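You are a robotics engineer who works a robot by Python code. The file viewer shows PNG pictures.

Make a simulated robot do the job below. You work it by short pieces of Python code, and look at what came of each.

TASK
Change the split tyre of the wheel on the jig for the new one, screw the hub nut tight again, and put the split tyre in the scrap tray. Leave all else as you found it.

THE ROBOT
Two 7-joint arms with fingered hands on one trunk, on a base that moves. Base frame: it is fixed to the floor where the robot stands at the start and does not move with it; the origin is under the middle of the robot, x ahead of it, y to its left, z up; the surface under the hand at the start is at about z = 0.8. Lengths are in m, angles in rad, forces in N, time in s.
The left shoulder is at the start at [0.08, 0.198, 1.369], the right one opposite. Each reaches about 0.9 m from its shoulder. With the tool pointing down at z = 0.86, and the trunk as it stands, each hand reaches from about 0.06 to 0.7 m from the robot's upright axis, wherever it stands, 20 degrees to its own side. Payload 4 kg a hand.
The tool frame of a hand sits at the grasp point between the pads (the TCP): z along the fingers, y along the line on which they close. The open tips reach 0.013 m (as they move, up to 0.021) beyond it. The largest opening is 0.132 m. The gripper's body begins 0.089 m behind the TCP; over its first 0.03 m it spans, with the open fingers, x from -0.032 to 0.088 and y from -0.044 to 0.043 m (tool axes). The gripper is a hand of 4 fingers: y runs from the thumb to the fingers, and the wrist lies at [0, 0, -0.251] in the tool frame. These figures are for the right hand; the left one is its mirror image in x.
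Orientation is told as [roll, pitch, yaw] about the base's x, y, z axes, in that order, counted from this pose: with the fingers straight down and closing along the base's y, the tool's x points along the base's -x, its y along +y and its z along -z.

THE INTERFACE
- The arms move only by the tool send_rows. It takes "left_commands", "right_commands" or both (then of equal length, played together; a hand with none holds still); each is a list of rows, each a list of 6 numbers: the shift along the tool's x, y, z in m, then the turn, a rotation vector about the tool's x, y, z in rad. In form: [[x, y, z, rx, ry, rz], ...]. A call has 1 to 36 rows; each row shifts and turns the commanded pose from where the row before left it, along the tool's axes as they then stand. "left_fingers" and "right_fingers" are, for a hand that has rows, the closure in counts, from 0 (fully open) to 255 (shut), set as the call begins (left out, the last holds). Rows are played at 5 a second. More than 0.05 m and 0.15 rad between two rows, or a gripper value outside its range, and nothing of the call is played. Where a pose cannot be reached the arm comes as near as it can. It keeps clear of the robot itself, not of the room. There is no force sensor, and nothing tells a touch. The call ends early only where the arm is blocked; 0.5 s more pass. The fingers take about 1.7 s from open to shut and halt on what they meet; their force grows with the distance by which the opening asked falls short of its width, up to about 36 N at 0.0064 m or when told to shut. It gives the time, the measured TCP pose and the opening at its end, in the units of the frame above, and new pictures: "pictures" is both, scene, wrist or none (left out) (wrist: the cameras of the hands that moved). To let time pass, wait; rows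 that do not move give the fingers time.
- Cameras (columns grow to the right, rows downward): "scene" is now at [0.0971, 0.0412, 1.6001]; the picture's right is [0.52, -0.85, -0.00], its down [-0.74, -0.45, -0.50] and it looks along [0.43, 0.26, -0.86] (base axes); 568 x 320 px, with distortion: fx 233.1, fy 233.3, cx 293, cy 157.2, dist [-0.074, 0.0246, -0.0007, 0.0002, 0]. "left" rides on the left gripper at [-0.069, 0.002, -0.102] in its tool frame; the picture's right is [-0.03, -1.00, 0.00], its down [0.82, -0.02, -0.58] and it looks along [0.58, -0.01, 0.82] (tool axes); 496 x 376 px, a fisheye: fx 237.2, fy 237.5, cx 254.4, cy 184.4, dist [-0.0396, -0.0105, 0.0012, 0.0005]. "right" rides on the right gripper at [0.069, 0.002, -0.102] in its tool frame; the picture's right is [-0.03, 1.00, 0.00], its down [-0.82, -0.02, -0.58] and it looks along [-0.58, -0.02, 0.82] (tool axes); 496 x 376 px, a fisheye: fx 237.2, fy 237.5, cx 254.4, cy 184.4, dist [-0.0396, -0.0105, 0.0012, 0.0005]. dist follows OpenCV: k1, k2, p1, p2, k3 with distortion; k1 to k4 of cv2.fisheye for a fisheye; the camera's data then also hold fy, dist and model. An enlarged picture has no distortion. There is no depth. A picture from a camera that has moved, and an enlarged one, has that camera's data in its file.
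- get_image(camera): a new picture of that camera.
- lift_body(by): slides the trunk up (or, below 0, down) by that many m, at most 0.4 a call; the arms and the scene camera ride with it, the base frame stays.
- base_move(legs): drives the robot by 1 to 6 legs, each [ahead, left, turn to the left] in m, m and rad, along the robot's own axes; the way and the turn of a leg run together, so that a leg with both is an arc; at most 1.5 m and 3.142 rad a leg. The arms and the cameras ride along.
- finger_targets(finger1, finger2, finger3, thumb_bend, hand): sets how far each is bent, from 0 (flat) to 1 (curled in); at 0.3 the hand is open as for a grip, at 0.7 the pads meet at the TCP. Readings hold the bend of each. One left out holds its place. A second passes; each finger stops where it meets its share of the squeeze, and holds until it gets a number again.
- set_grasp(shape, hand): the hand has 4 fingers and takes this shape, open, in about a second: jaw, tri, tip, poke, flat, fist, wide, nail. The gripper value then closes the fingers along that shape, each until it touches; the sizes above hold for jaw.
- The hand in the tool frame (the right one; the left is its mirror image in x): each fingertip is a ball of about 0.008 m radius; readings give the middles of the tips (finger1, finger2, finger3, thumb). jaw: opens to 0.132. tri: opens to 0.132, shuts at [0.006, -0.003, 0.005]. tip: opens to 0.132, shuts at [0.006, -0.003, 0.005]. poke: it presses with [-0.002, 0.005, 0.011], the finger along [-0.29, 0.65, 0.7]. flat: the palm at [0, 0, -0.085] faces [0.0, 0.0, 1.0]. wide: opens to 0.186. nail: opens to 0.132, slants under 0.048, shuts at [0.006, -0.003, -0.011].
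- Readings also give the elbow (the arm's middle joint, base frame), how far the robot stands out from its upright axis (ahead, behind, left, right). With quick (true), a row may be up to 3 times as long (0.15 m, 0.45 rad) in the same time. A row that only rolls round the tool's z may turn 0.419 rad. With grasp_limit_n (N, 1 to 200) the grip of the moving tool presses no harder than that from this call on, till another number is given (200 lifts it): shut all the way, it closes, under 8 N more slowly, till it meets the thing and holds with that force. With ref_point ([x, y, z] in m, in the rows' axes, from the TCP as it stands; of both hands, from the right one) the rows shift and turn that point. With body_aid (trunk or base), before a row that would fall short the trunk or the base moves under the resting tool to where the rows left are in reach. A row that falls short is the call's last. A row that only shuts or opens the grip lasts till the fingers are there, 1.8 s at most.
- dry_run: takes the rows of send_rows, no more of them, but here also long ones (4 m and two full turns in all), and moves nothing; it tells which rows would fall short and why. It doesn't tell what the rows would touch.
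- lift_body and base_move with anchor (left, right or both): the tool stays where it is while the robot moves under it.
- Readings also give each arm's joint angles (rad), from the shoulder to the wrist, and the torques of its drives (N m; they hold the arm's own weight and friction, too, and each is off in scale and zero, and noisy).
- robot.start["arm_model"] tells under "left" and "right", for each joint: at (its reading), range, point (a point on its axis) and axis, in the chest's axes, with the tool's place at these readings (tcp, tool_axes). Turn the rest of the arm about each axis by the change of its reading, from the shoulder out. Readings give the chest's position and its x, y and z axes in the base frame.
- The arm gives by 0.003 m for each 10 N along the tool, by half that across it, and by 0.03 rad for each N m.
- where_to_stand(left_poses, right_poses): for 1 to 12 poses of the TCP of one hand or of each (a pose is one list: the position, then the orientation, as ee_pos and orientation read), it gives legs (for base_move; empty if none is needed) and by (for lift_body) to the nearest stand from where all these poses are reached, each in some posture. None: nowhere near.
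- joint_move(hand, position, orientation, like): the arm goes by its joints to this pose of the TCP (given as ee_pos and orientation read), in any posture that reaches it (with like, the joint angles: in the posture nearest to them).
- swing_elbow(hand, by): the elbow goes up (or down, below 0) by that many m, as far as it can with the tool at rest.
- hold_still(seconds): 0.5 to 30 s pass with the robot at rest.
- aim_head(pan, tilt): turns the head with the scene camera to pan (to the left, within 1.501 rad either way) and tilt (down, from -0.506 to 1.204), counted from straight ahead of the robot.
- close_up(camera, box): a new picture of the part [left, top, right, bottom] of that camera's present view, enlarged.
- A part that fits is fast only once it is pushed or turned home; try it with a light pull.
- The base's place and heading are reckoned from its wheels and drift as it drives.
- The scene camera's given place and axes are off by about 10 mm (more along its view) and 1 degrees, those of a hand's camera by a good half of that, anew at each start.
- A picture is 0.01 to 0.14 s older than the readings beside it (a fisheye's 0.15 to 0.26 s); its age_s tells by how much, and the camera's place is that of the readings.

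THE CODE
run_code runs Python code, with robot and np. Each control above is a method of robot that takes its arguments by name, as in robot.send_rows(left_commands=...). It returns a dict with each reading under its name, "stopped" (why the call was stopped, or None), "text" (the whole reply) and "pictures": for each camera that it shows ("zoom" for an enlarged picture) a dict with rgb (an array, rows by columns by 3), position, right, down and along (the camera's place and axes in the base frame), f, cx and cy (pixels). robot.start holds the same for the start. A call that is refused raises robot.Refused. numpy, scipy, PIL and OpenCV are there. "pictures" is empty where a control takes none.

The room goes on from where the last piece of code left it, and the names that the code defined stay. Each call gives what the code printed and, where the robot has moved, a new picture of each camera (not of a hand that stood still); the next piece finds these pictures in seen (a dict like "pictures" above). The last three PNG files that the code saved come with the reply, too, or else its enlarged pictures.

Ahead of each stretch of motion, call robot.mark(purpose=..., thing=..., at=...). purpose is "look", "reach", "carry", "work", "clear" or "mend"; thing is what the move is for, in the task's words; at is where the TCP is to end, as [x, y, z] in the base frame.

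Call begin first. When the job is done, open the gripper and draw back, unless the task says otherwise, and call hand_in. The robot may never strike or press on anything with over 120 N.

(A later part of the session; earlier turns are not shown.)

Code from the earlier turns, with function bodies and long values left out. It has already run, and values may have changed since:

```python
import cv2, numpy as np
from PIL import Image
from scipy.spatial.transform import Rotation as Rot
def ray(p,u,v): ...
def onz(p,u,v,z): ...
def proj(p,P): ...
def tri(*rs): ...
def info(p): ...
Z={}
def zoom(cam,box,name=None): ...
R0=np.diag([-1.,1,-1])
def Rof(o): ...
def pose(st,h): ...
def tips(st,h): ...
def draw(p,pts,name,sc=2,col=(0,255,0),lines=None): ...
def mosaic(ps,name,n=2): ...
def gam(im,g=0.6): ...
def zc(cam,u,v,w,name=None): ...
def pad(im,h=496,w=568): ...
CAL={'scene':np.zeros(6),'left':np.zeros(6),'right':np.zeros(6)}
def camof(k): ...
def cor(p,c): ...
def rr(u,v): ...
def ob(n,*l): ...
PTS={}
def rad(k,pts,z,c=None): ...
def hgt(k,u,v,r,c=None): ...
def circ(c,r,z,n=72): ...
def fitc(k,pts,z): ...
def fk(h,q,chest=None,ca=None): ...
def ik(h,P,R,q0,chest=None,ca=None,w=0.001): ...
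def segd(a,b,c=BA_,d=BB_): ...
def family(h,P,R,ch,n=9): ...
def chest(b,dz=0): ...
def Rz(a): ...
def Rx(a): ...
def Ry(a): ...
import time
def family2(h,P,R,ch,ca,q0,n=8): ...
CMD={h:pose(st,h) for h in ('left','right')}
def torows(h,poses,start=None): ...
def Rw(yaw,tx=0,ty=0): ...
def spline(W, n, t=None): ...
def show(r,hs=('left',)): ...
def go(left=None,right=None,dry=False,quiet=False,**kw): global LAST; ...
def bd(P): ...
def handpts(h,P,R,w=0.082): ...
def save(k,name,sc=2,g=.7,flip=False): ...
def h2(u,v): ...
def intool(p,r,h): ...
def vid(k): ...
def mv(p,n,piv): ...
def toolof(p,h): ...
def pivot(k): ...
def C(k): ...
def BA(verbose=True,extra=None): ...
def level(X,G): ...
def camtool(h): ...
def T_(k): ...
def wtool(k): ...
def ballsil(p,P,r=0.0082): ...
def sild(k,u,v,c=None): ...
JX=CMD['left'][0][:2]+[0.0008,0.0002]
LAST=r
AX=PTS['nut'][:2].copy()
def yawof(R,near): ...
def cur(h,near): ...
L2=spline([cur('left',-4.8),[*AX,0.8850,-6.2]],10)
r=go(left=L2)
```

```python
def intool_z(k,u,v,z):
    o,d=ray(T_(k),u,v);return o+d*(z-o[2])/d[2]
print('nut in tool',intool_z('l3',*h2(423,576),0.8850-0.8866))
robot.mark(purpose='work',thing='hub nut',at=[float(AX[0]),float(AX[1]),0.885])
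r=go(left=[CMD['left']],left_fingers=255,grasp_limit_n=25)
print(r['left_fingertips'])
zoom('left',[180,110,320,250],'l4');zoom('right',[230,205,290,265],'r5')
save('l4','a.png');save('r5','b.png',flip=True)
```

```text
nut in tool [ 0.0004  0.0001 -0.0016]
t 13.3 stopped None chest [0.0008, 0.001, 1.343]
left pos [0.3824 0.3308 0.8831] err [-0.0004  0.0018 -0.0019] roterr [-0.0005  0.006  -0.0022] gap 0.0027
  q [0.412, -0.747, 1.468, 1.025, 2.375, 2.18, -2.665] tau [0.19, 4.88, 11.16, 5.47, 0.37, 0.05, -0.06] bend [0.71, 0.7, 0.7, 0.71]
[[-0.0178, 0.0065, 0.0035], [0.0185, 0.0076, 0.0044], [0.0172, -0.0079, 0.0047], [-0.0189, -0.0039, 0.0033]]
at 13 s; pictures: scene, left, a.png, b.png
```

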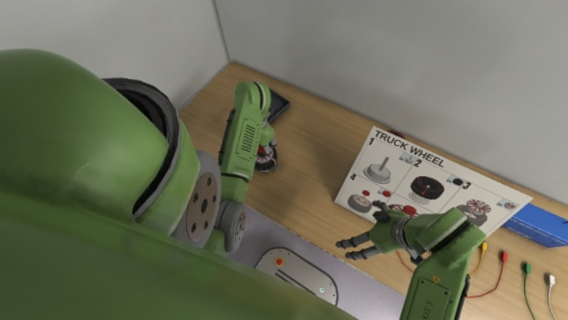

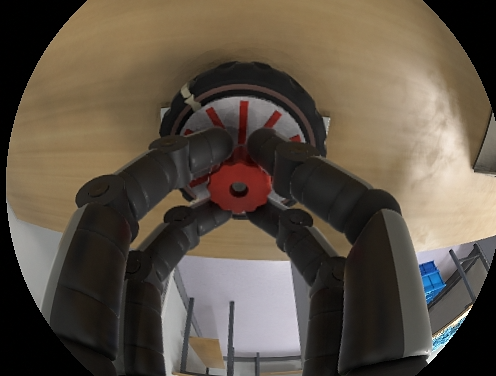

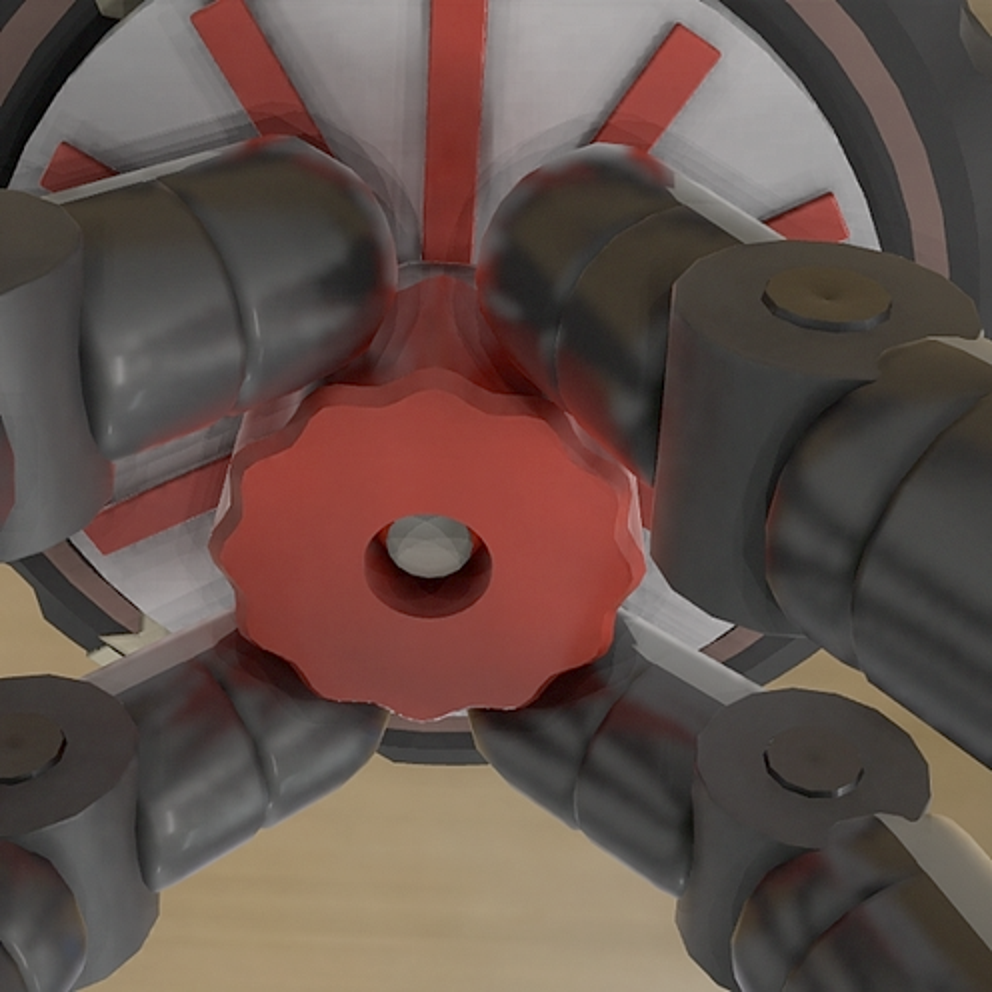

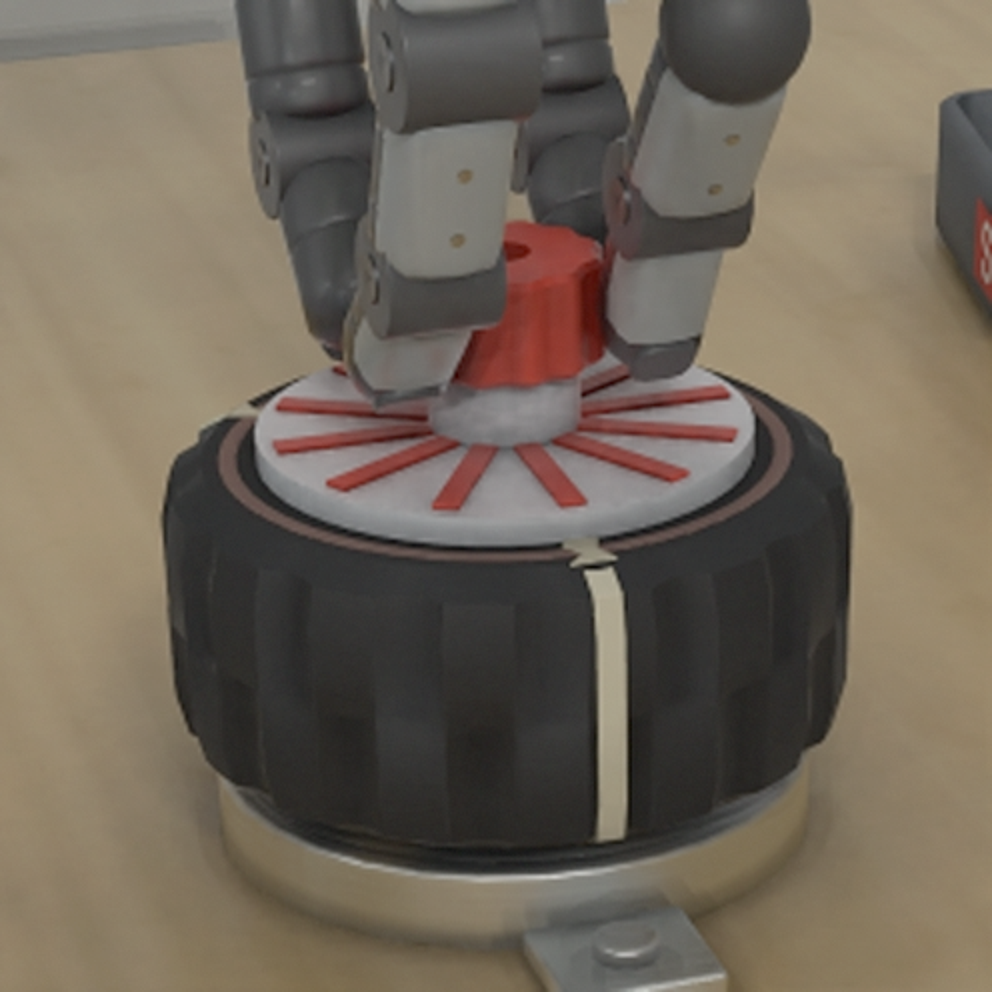

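```python
def roll(h,y0,y1,dz,n):
    P,R=CMD[h]
    return [(P+np.array([0,0,dz*i/n]),Rz((y1-y0)*i/n)@R) for i in range(1,n+1)]
def look(kl,kr='r5',lbox=[180,110,320,250],rbox=[230,205,290,265]):
    zoom('left',lbox,kl);zoom('right',rbox,kr)
    im=np.hstack([gam(Z[kl]['rgb'],.7),gam(Z[kr]['rgb'],.7)[::-1,::-1]])
    Image.fromarray(im).resize((1488,744),Image.BICUBIC).save('a.png')
r=go(left=roll('left',-6.2,-5.42,0.0003,6));Y=-5.42
print(r['left_fingertips'])
look('l5')
```

```text
t 14.9 stopped None chest [0.0009, 0.0008, 1.343]
left pos [0.381  0.3286 0.8825] err [-0.0018 -0.0004 -0.0028] roterr [-0.001   0.0035  0.0028] gap 0.0014
  q [0.412, -0.693, 1.344, 1.141, 2.332, 2.251, -1.927] tau [0.06, 5.23, 12.25, 6.54, -0.09, -0.83, -0.02] bend [0.71, 0.73, 0.72, 0.75]
[[-0.0184, 0.0057, 0.0044], [0.0174, 0.0022, 0.002], [0.0182, -0.0046, 0.0038], [-0.0199, 0.0001, -0.0001]]
at 15 s; pictures: scene, left, a.png
```

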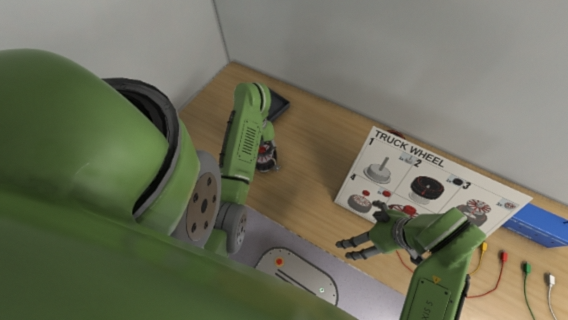

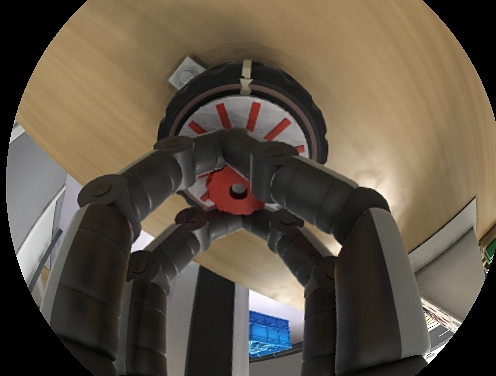

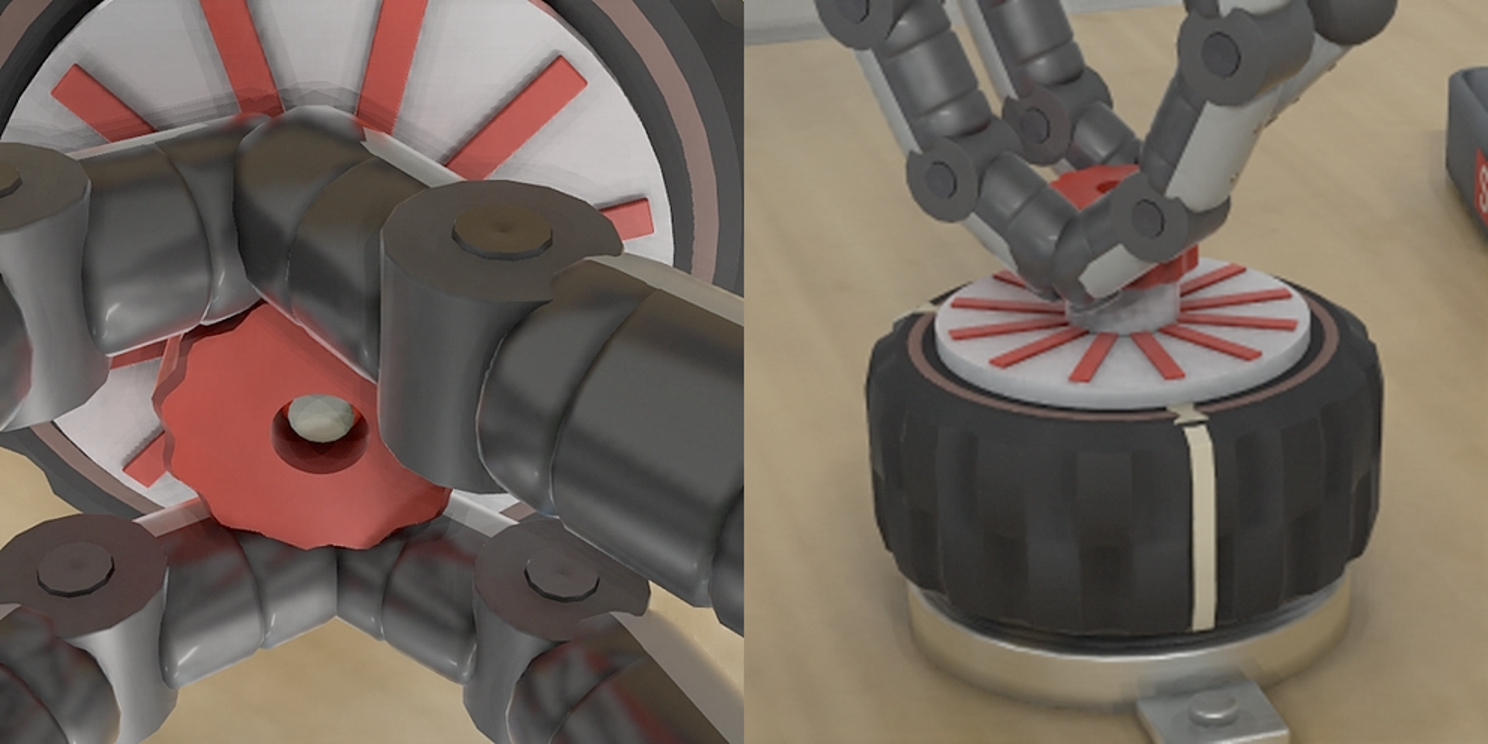

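```python
robot.mark(purpose='mend',thing='hub nut',at=[float(AX[0]),float(AX[1]),0.895])
c=cur('left',Y)
L=[CMD['left']]*2+spline([c,[*AX,0.895,-6.2]],6)
r=go(left=L,left_fingers=120);Y=-6.2
r=robot.set_grasp(shape='tri',hand='left');LAST=r;show(r);print(r['left_fingertips'])
look('l6',lbox=[60,20,440,376],rbox=[205,190,315,300])
```

```text
t 17.6 stopped None chest [0.0007, 0.0007, 1.343]
left pos [0.382  0.3295 0.8936] err [-0.0008  0.0005 -0.0014] roterr [ 0.0019  0.0012 -0.0022] gap 0.0706
  q [0.41, -0.761, 1.487, 1.044, 2.354, 2.213, -2.686] tau [0.42, 3.8, 9.62, 4.59, 0.09, -0.06, -0.09] bend [0.49, 0.49, 0.49, 0.49]
t 18.5 stopped None chest [0.0007, 0.0008, 1.343]
left pos [0.3822 0.3297 0.8938] err [-0.0006  0.0007 -0.0012] roterr [ 0.0018  0.0022 -0.0022] gap 0.1308
  q [0.41, -0.759, 1.487, 1.044, 2.354, 2.213, -2.684] tau [0.2, 3.89, 10.12, 4.97, 0.05, -0.03, -0.04] bend [0.3, 0.3, 0.3, 0.31]
[[-0.0173, 0.073, 0.0063], [0.0174, 0.0729, 0.005], [0.0174, -0.0736, 0.0062], [-0.0188, -0.0738, 0.006]]
at 18 s; pictures: scene, left, a.png
```

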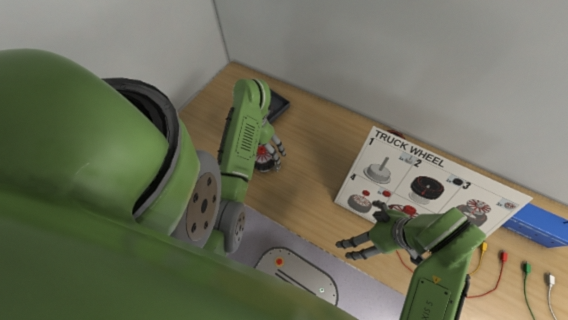

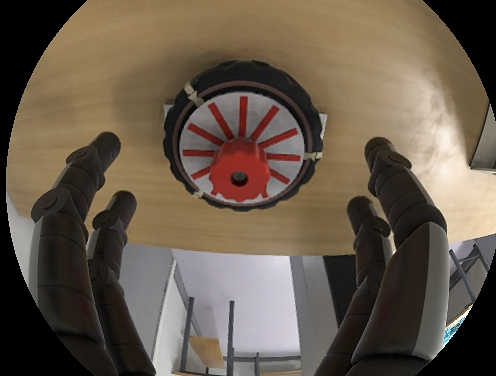

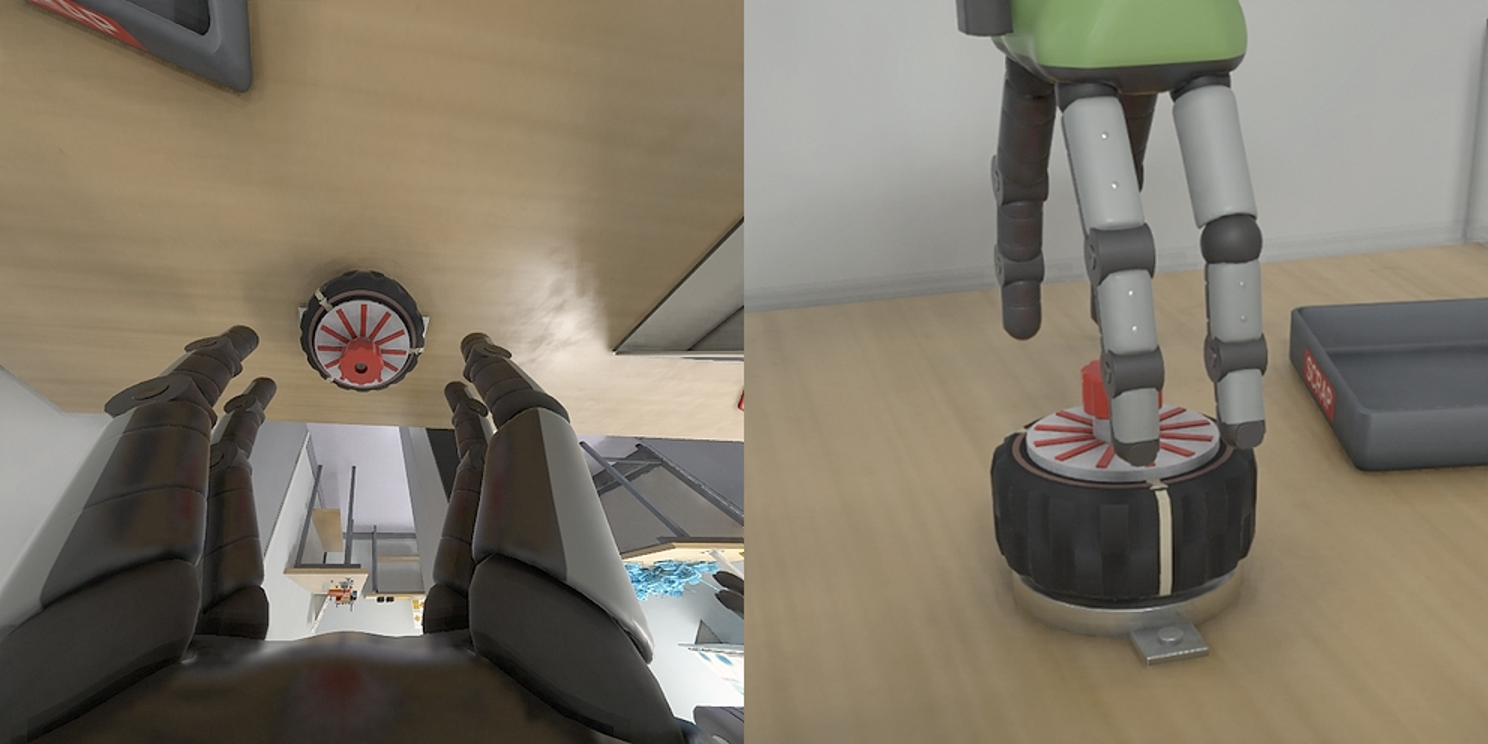

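```python
robot.mark(purpose='reach',thing='hub nut',at=[float(AX[0]),float(AX[1]),0.885])
r=go(left=[CMD['left']],left_fingers=150);print(r['left_fingertips'])
look('l6',lbox=[130,80,370,320],rbox=[215,195,305,285])
```

```text
t 20.6 stopped None chest [0.0007, 0.0008, 1.343]
left pos [0.3822 0.3297 0.8938] err [-0.0006  0.0007 -0.0012] roterr [ 0.0018  0.0022 -0.0002] gap 0.0517
  q [0.41, -0.759, 1.487, 1.044, 2.354, 2.213, -2.684] tau [0.36, 3.6, 10.15, 4.8, 0.07, 0.02, -0.02] bend [0.55, 0.55, 0.55, 0.54]
[[-0.0174, 0.0332, 0.005], [0.0184, 0.0325, 0.0052], [0.0181, -0.0328, 0.0049], [-0.0181, -0.0347, 0.006]]
at 21 s; pictures: scene, left, a.png
```

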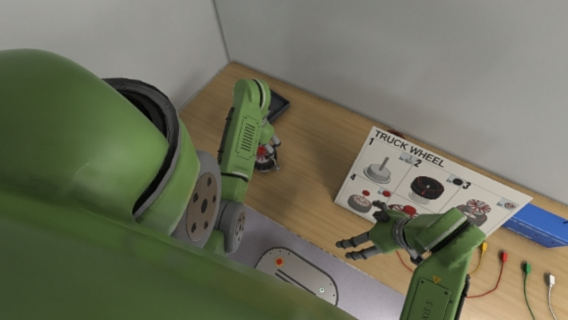

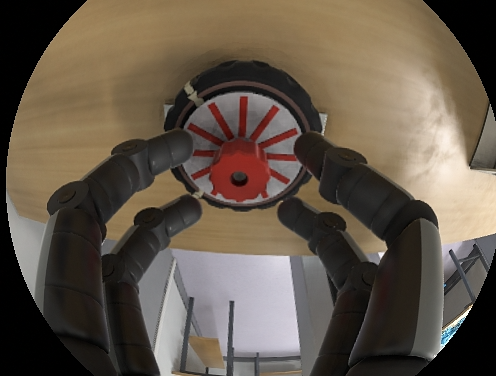

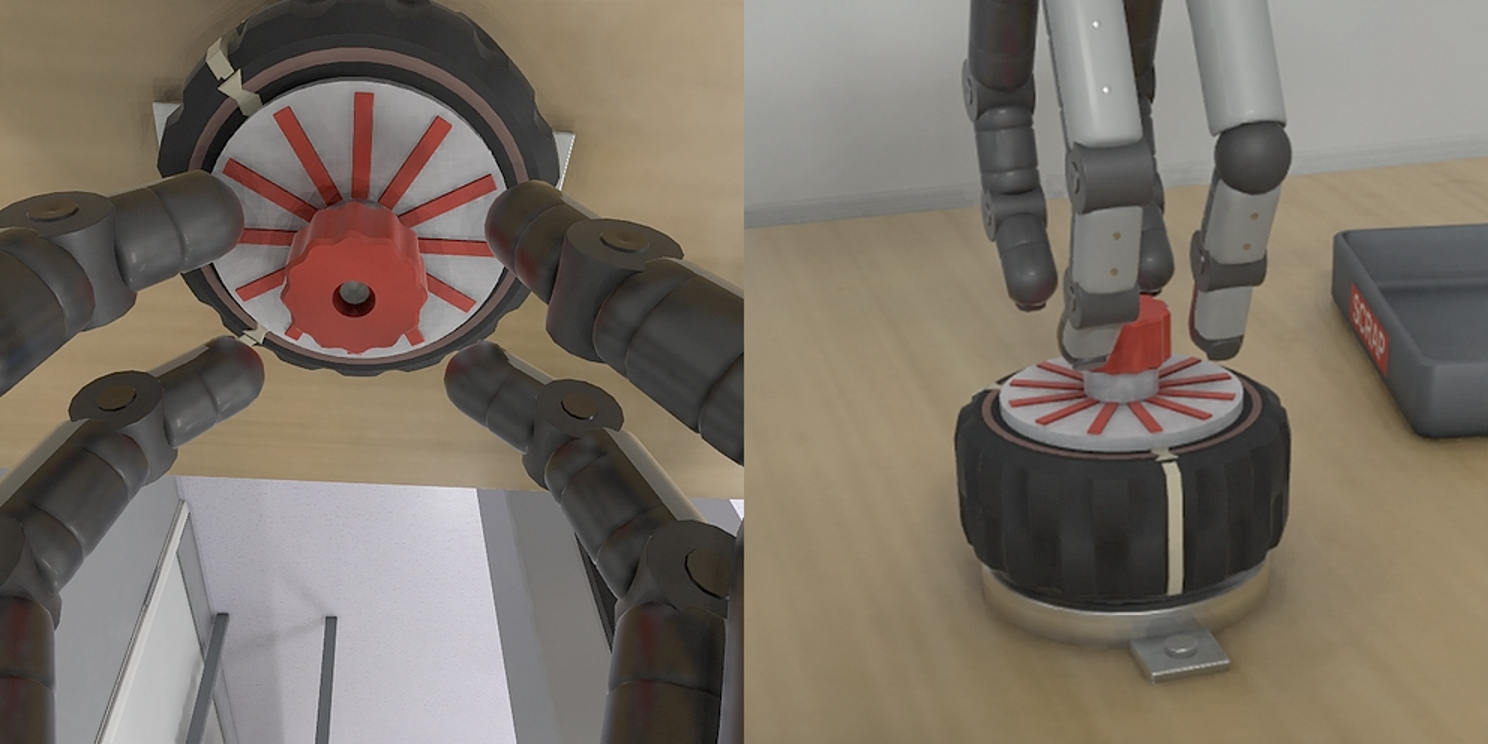

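```python
import os,glob
zoom('right',[230,205,290,265],'r6');save('r6','b.png',flip=True)
fs=sorted(glob.glob('*.png'));print(fs)
```

```text
['a.png', 'b.png', 'c.png']
at 21 s; pictures: b.png
```

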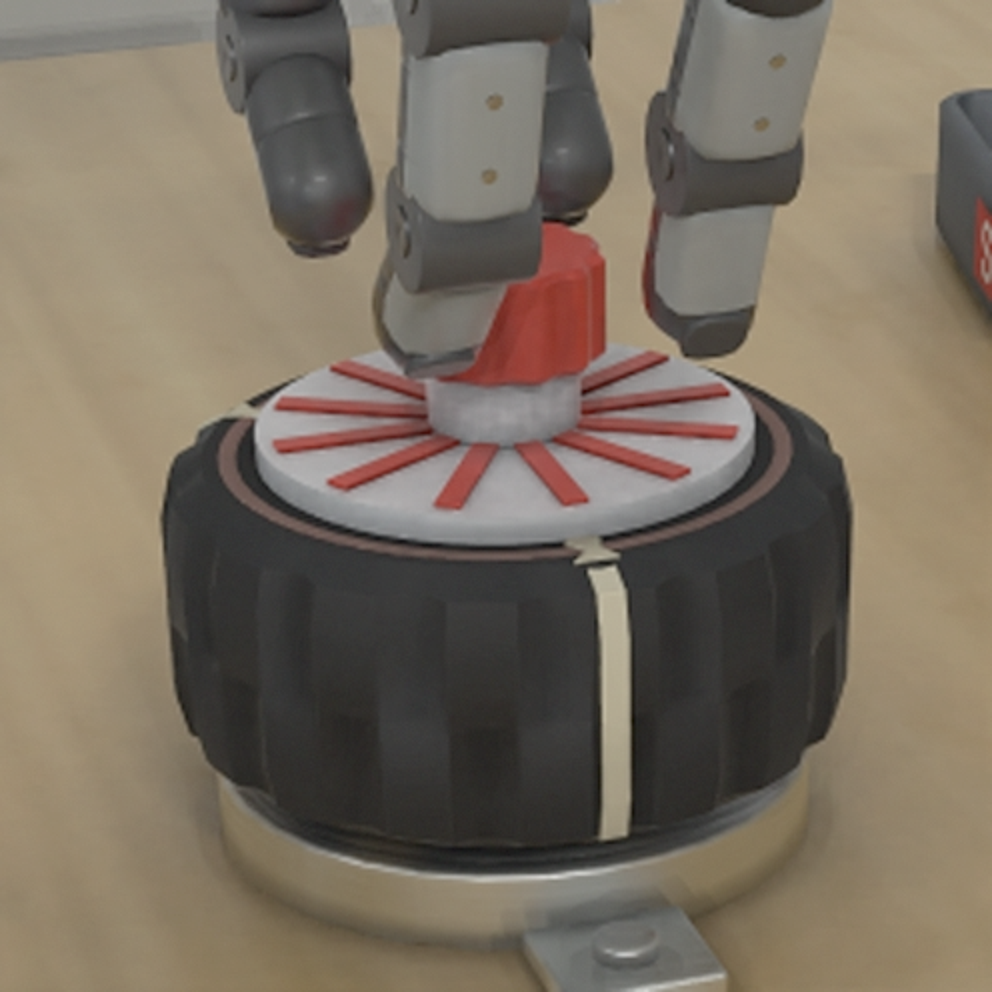

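```python
r=go(left=spline([cur('left',Y),[*AX,0.8858,-6.2]],3),left_fingers=195,quiet=True)
robot.mark(purpose='work',thing='hub nut',at=[float(AX[0]),float(AX[1]),0.887])
r=go(left=[CMD['left']],left_fingers=240);print(r['left_fingertips'])
look('l7')
```

```text
t 22.9 stopped None chest [0.0006, 0.0006, 1.343]
left pos [0.3821 0.3305 0.8861] err [-0.0007  0.0015  0.0003] roterr [ 0.0018  0.0022 -0.0022] gap 0.0081
  q [0.41, -0.749, 1.461, 1.044, 2.37, 2.187, -2.669] tau [-0.03, 4.03, 9.69, 4.65, 0.07, -0.07, 0.02] bend [0.68, 0.67, 0.68, 0.68]
[[-0.0182, 0.0115, 0.0044], [0.0175, 0.0126, 0.0051], [0.0179, -0.0127, 0.0051], [-0.0177, -0.0116, 0.005]]
at 23 s; pictures: scene, left, a.png
```

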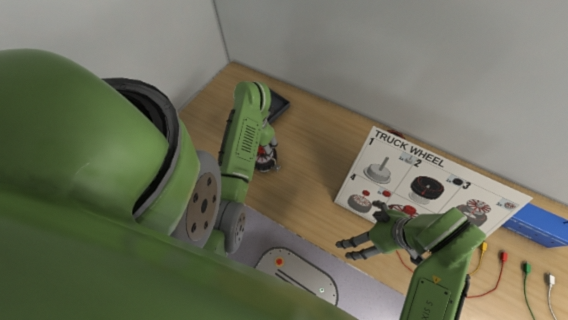

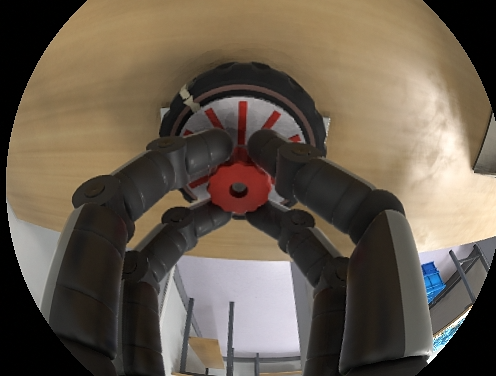

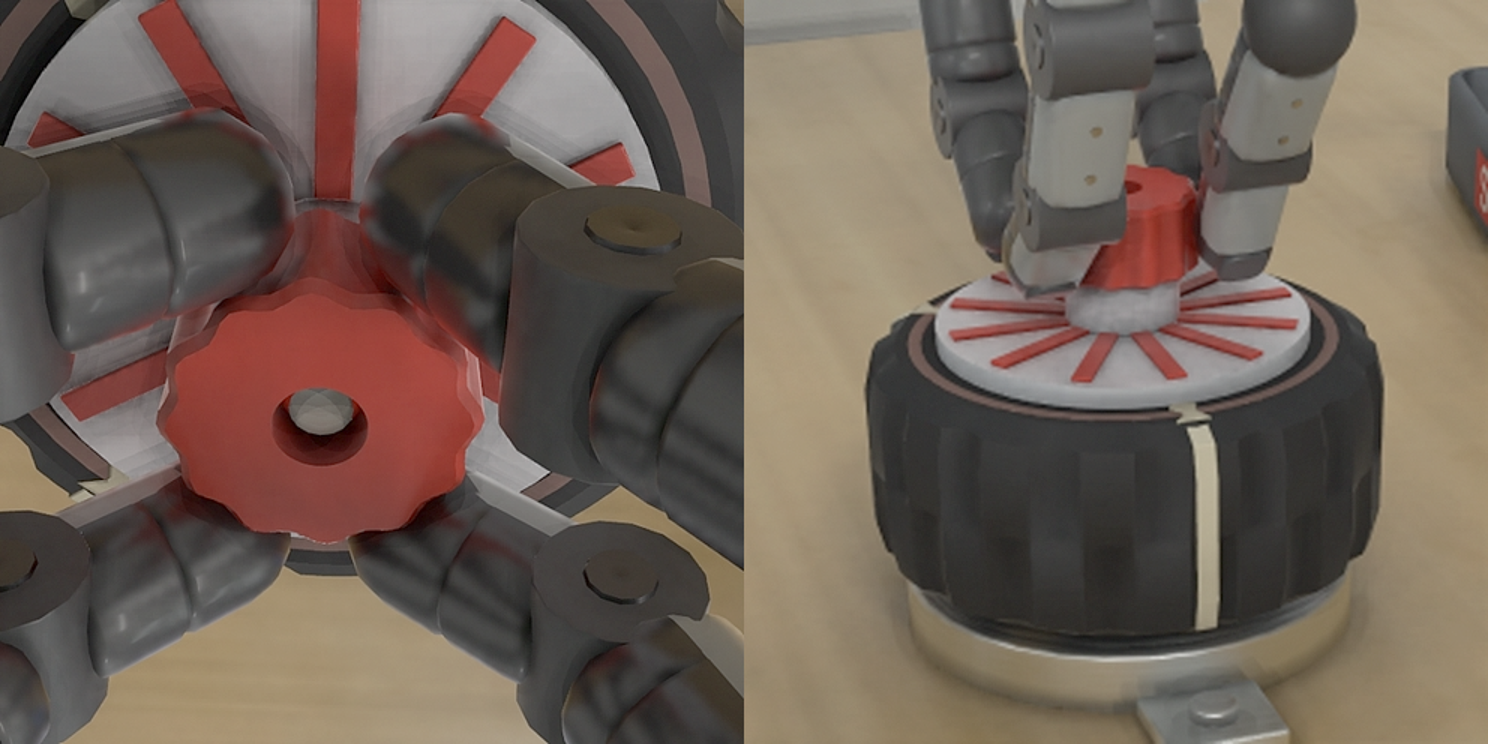

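```python
r=go(left=[CMD['left']],left_fingers=248);print(r['left_fingertips'])
try:
    r=go(left=roll('left',Y,Y+2.356,0.001,7));Y+=2.356
except robot.Refused as e:
    print('refused',e)
    r=go(left=roll('left',Y,Y+2.356,0.0,7));Y+=2.356
print(r['left_fingertips'])
look('l8')
```

```text
t 24.0 stopped None chest [0.0002, 0.0005, 1.3437]
left pos [0.3818 0.3302 0.8839] err [-0.001   0.0012 -0.0019] roterr [ 0.0017  0.0032 -0.0002] gap 0.0057
  q [0.412, -0.747, 1.459, 1.042, 2.37, 2.187, -2.667] tau [-0.85, 4.57, 11.15, 4.98, 0.54, 0.37, -0.08] bend [0.71, 0.71, 0.7, 0.69]
[[-0.0172, 0.0069, 0.0026], [0.0178, 0.0068, 0.0037], [0.0181, -0.0083, 0.0042], [-0.0188, -0.0063, 0.0026]]
t 26.0 stopped None chest [0.0, 0.0002, 1.3438]
left pos [0.3817 0.3296 0.8857] err [-0.0011  0.0006 -0.0011] roterr [-0.0035 -0.001  -0.0042] gap 0.0033
  q [0.412, -0.546, 1.077, 1.37, 2.203, 2.442, -0.485] tau [0.03, 3.59, 9.25, 4.03, 0.45, 0.33, -0.11] bend [0.7, 0.7, 0.7, 0.69]
[[-0.0177, 0.0084, 0.0043], [0.0177, 0.0093, 0.0055], [0.0185, -0.0087, 0.005], [-0.0181, -0.0068, 0.0041]]
at 27 s; pictures: scene, left, a.png
```

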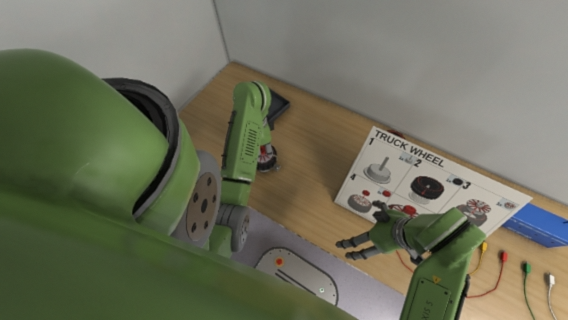

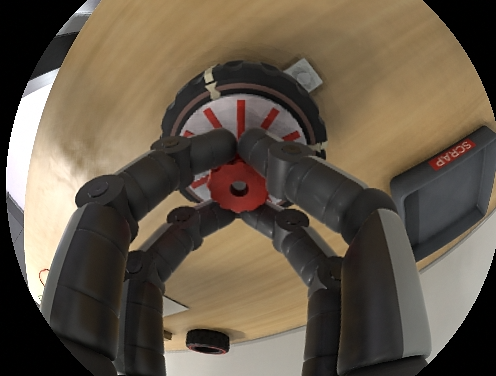

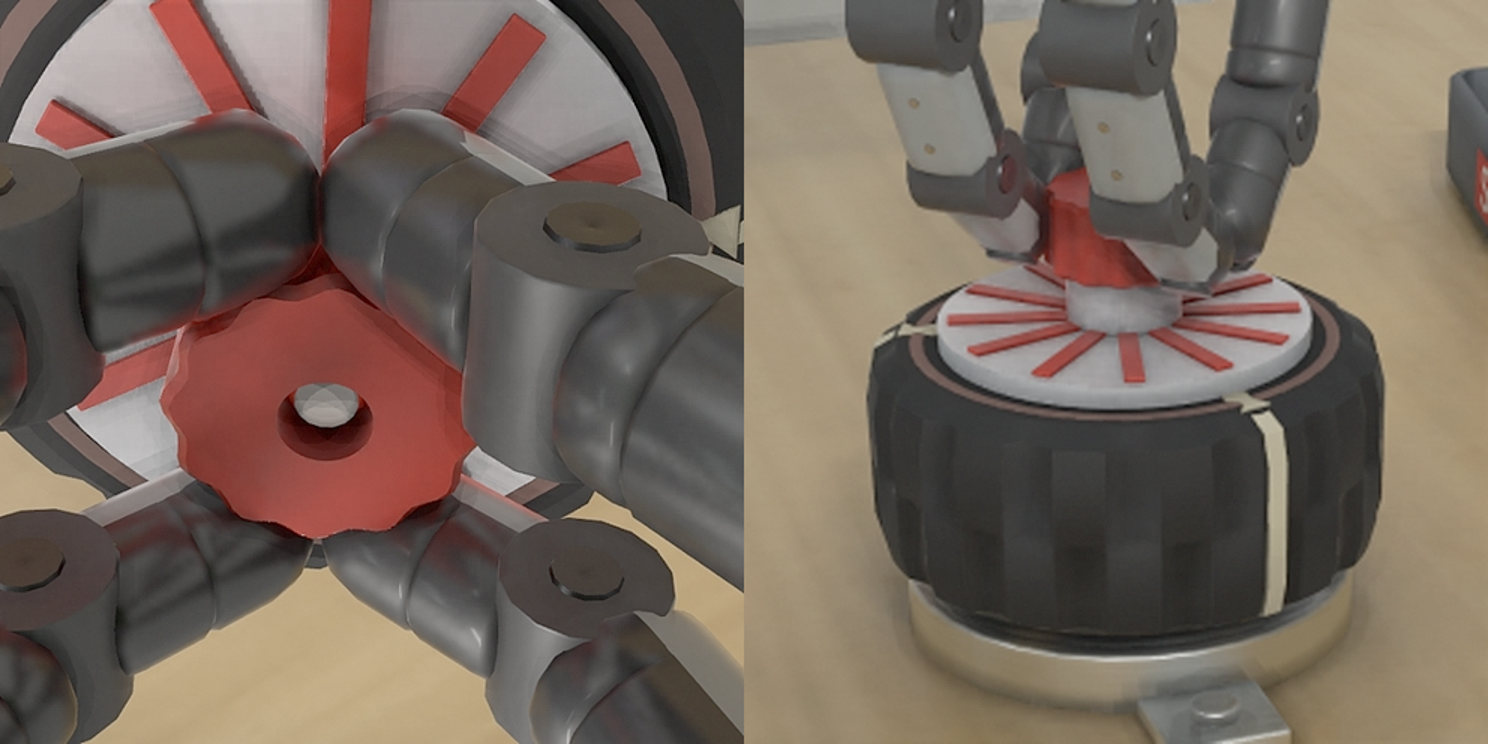

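```python
zoom('right',[248,232,274,258],'rn1')
r=go(left=roll('left',Y,Y+3.14,0.0015,8));Y+=3.14
print(r['left_fingertips'],Y)
look('l9')
zoom('right',[248,232,274,258],'rn2')
mosaic([gam(Z[k]['rgb'])[::-1,::-1] for k in('rn1','rn2')],'b.png')
```

```text
t 29.0 stopped None chest [-0.0003, 0.0008, 1.3505]
left pos [0.3821 0.3303 0.8873] err [-0.0007  0.0013 -0.001 ] roterr [-0.0023  0.0019  0.004 ] gap 0.0028
  q [0.412, -0.297, 0.618, 1.686, 2.002, 2.69, 2.463] tau [-1.25, 4.34, 7.79, 4.29, 0.7, 0.73, 0.08] bend [0.7, 0.69, 0.7, 0.69]
[[-0.0187, 0.0092, 0.0035], [0.0177, 0.0093, 0.0055], [0.0185, -0.0087, 0.005], [-0.0189, -0.0076, 0.0047]] -0.7040000000000002
at 29 s; pictures: scene, left, a.png, b.png
```

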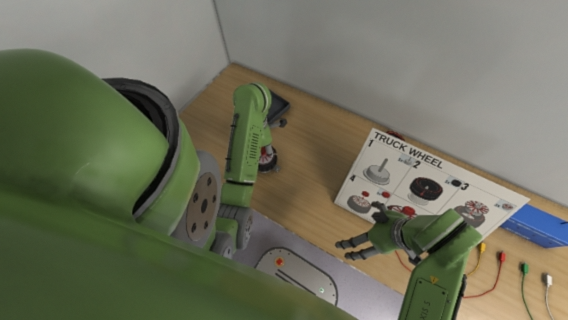

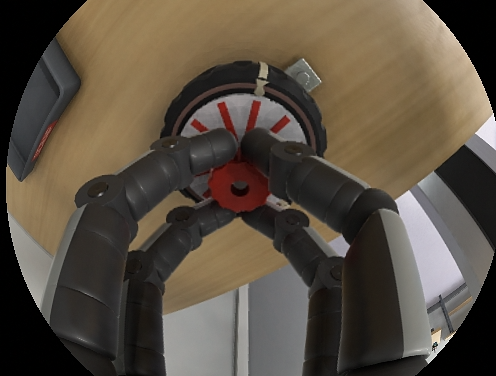

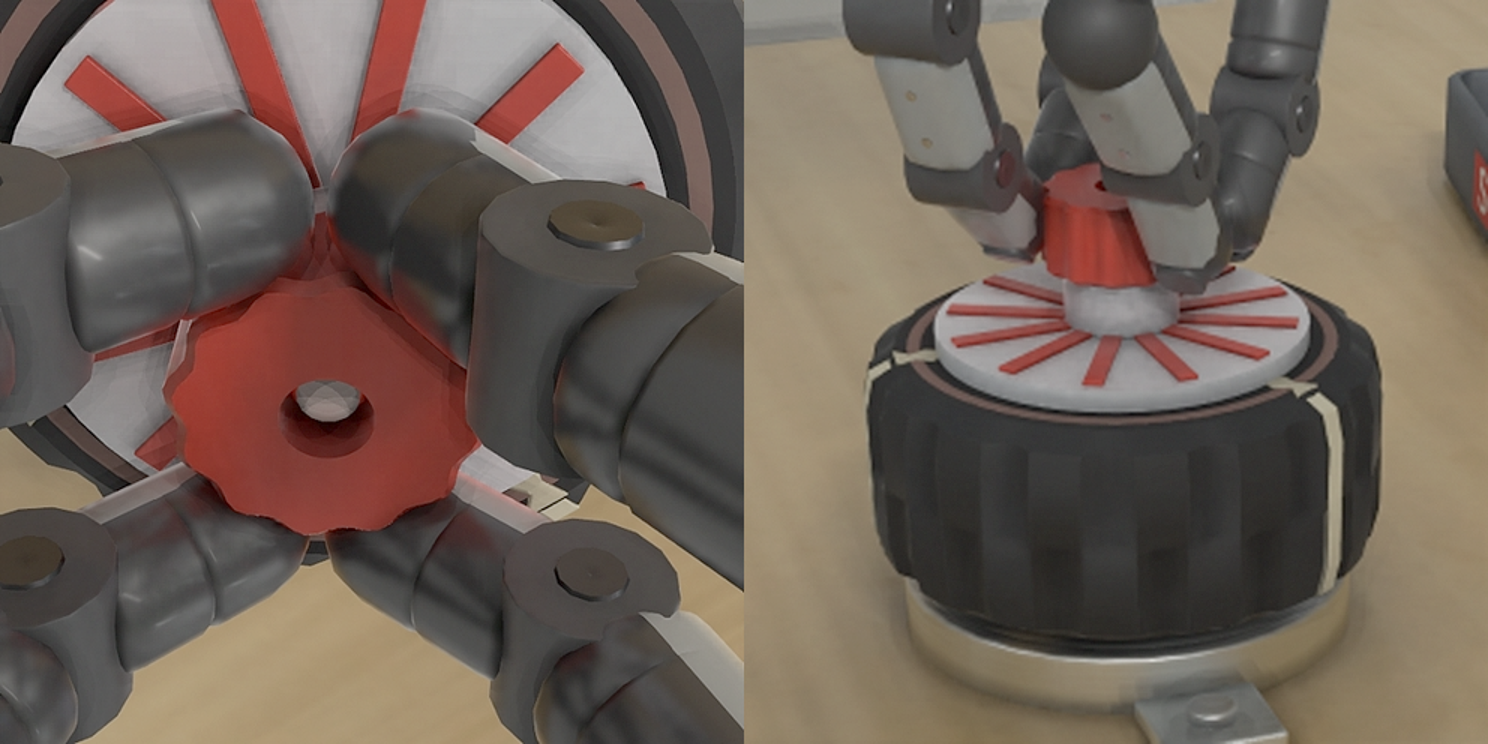

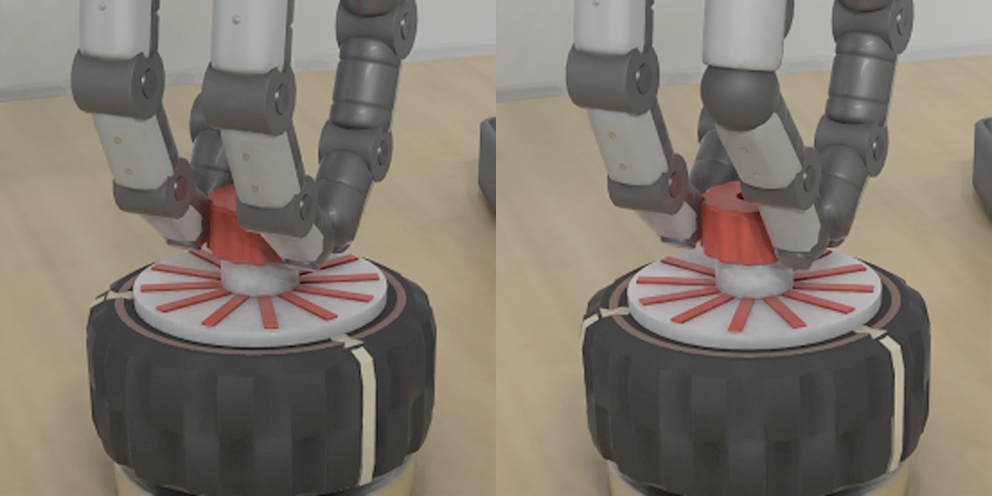

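```python
def rollto(y1,z1,n=None,xy=None):
    global Y
    n=n or int(np.ceil(abs(y1-Y)/0.40))
    L=roll('left',Y,y1,z1-CMD['left'][0][2],n);Y=y1;return L
def regrip(yb,zb,close=247):
    r=go(left=[CMD['left']]+rollto(yb,zb),left_fingers=200,quiet=True)
    if r['stopped']: return r
    return go(left=[CMD['left']],left_fingers=close,quiet=True)
r=regrip(-6.25,0.8872);show(r)
if not r['stopped']:
    r=go(left=rollto(-0.35,0.8892));print(r['left_fingertips'])
look('l10')
```

```text
t 34.5 stopped None chest [0.0004, -0.0002, 1.3569]
left pos [0.3829 0.3314 0.8856] err [ 0.0001  0.0024 -0.0016] roterr [ 0.004  -0.0009  0.0028] gap 0.006
  q [0.412, -0.723, 1.4, 1.058, 2.391, 2.152, -2.695] tau [-0.11, 4.06, 11.0, 5.46, 0.31, 0.06, -0.08] bend [0.71, 0.72, 0.72, 0.69]
t 38.0 stopped None chest [0.0006, -0.0003, 1.3569]
left pos [0.3812 0.3299 0.8869] err [-0.0016  0.0009 -0.0023] roterr [ 0.0034 -0.0023  0.008 ] gap 0.0034
  q [0.412, -0.166, 0.356, 1.85, 1.927, 2.772, 2.745] tau [0.22, 4.03, 6.49, 3.67, 0.32, 0.41, 0.08] bend [0.7, 0.71, 0.71, 0.69]
[[-0.0179, 0.0083, 0.004], [0.0177, 0.007, 0.0049], [0.0176, -0.0074, 0.0038], [-0.0192, -0.0079, 0.0034]]
at 38 s; pictures: scene, left, a.png
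```

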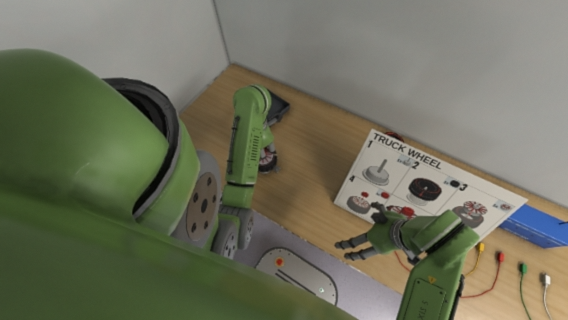

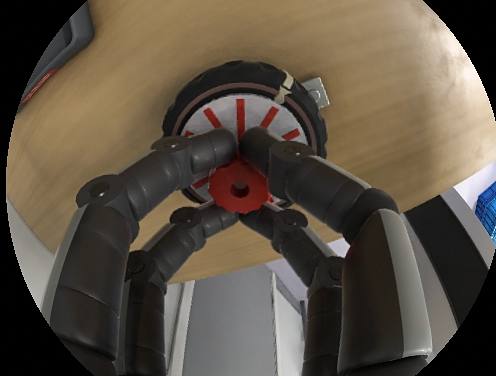

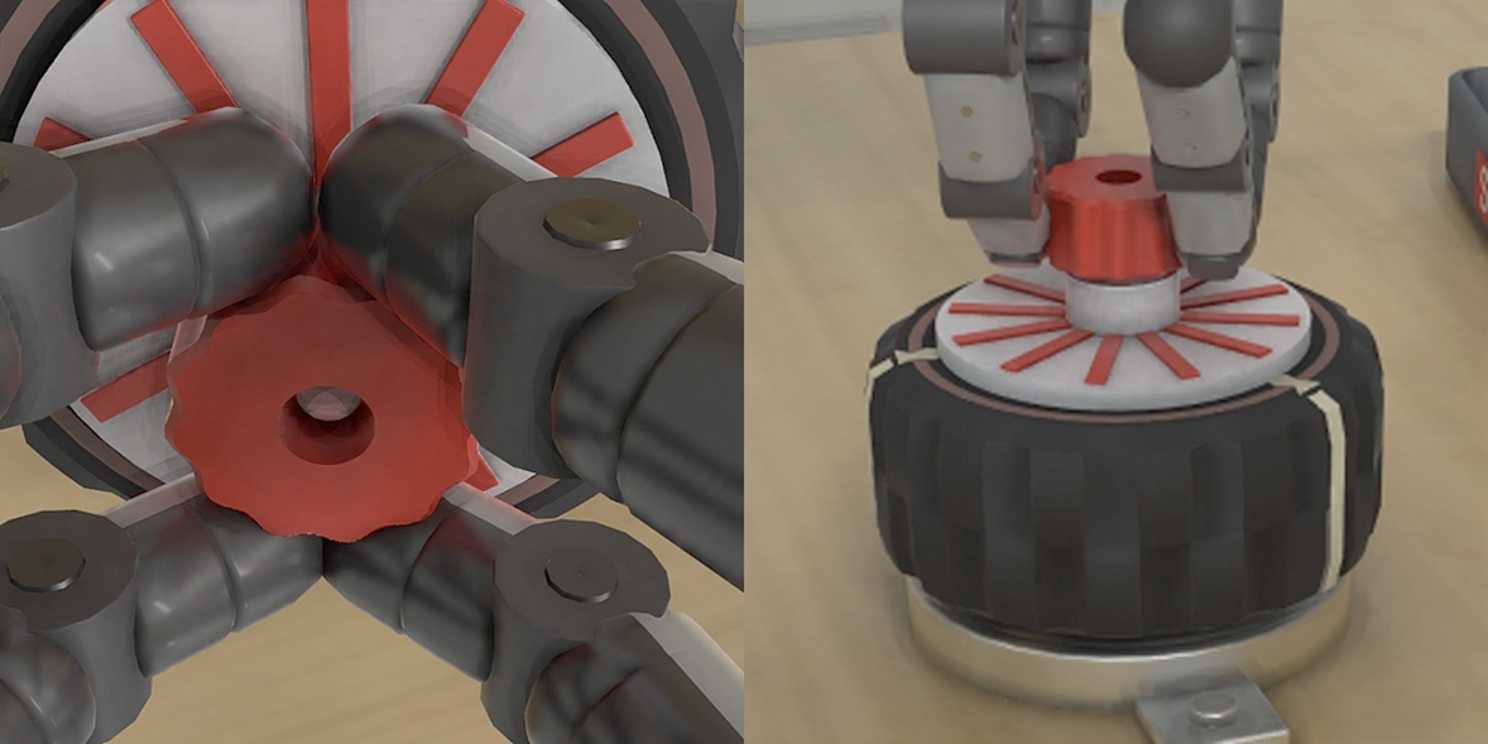

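```python
r=regrip(-6.25,0.8882);show(r)
if not r['stopped']:
    r=go(left=rollto(-0.35,0.8900));print(r['left_fingertips'])
look('l11')
```

```text
t 44.2 stopped None chest [0.0006, 0.0011, 1.3813]
left pos [0.3816 0.3298 0.8875] err [-0.0012  0.0008 -0.0007] roterr [-0.002   0.0009 -0.0002] gap 0.0034
  q [0.415, -0.618, 1.176, 1.189, 2.381, 2.175, -2.714] tau [0.09, 4.26, 10.34, 5.15, 0.08, -0.15, -0.03] bend [0.71, 0.72, 0.71, 0.72]
t 47.6 stopped None chest [0.0006, 0.0017, 1.3814]
left pos [0.3814 0.3295 0.8887] err [-0.0014  0.0005 -0.0013] roterr [0.002  0.0025 0.002 ] gap 0.003
  q [0.41, -0.145, 0.279, 1.843, 2.072, 2.602, 2.885] tau [0.11, 4.26, 7.15, 4.76, 0.11, 0.25, 0.01] bend [0.7, 0.7, 0.7, 0.69]
[[-0.0178, 0.0078, 0.0051], [0.0181, 0.0083, 0.0048], [0.0184, -0.0075, 0.0039], [-0.0193, -0.0082, 0.0038]]
at 48 s; pictures: scene, a.png
```

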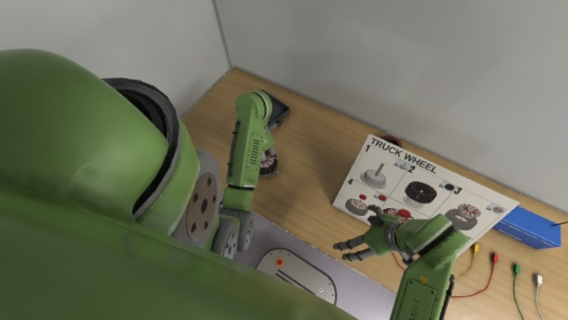

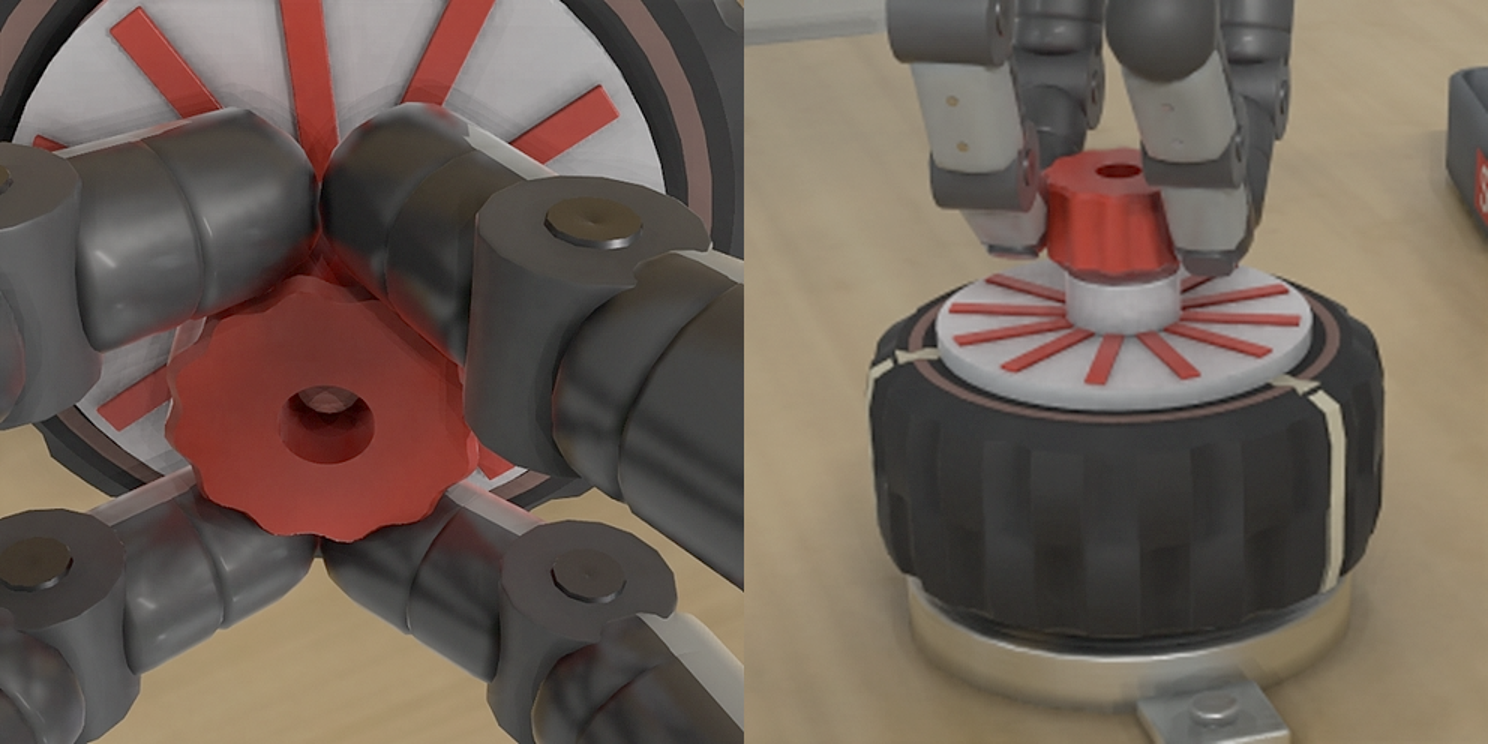

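```python
def up(h,dz,n=1):
    P,R=CMD[h];return [(P+np.array([0,0,dz*i/n]),R) for i in range(1,n+1)]
r=go(left=up('left',0.003,2));print(r['left_fingertips'])
time.sleep(0.3)
look('l12')
```

```text
t 48.3 stopped None chest [0.001, 0.0018, 1.3813]
left pos [0.3821 0.3295 0.8902] err [-0.0007  0.0005 -0.0028] roterr [-0.0003  0.0022 -0.002 ] gap 0.0026
  q [0.41, -0.148, 0.286, 1.841, 2.063, 2.615, 2.873] tau [0.44, 5.56, 8.58, 5.93, 0.23, 0.19, -0.1] bend [0.7, 0.7, 0.7, 0.69]
[[-0.0186, 0.0092, 0.0044], [0.018, 0.0099, 0.0049], [0.0175, -0.0085, 0.0047], [-0.0187, -0.0083, 0.0052]]
at 48 s; pictures: scene, a.png
```

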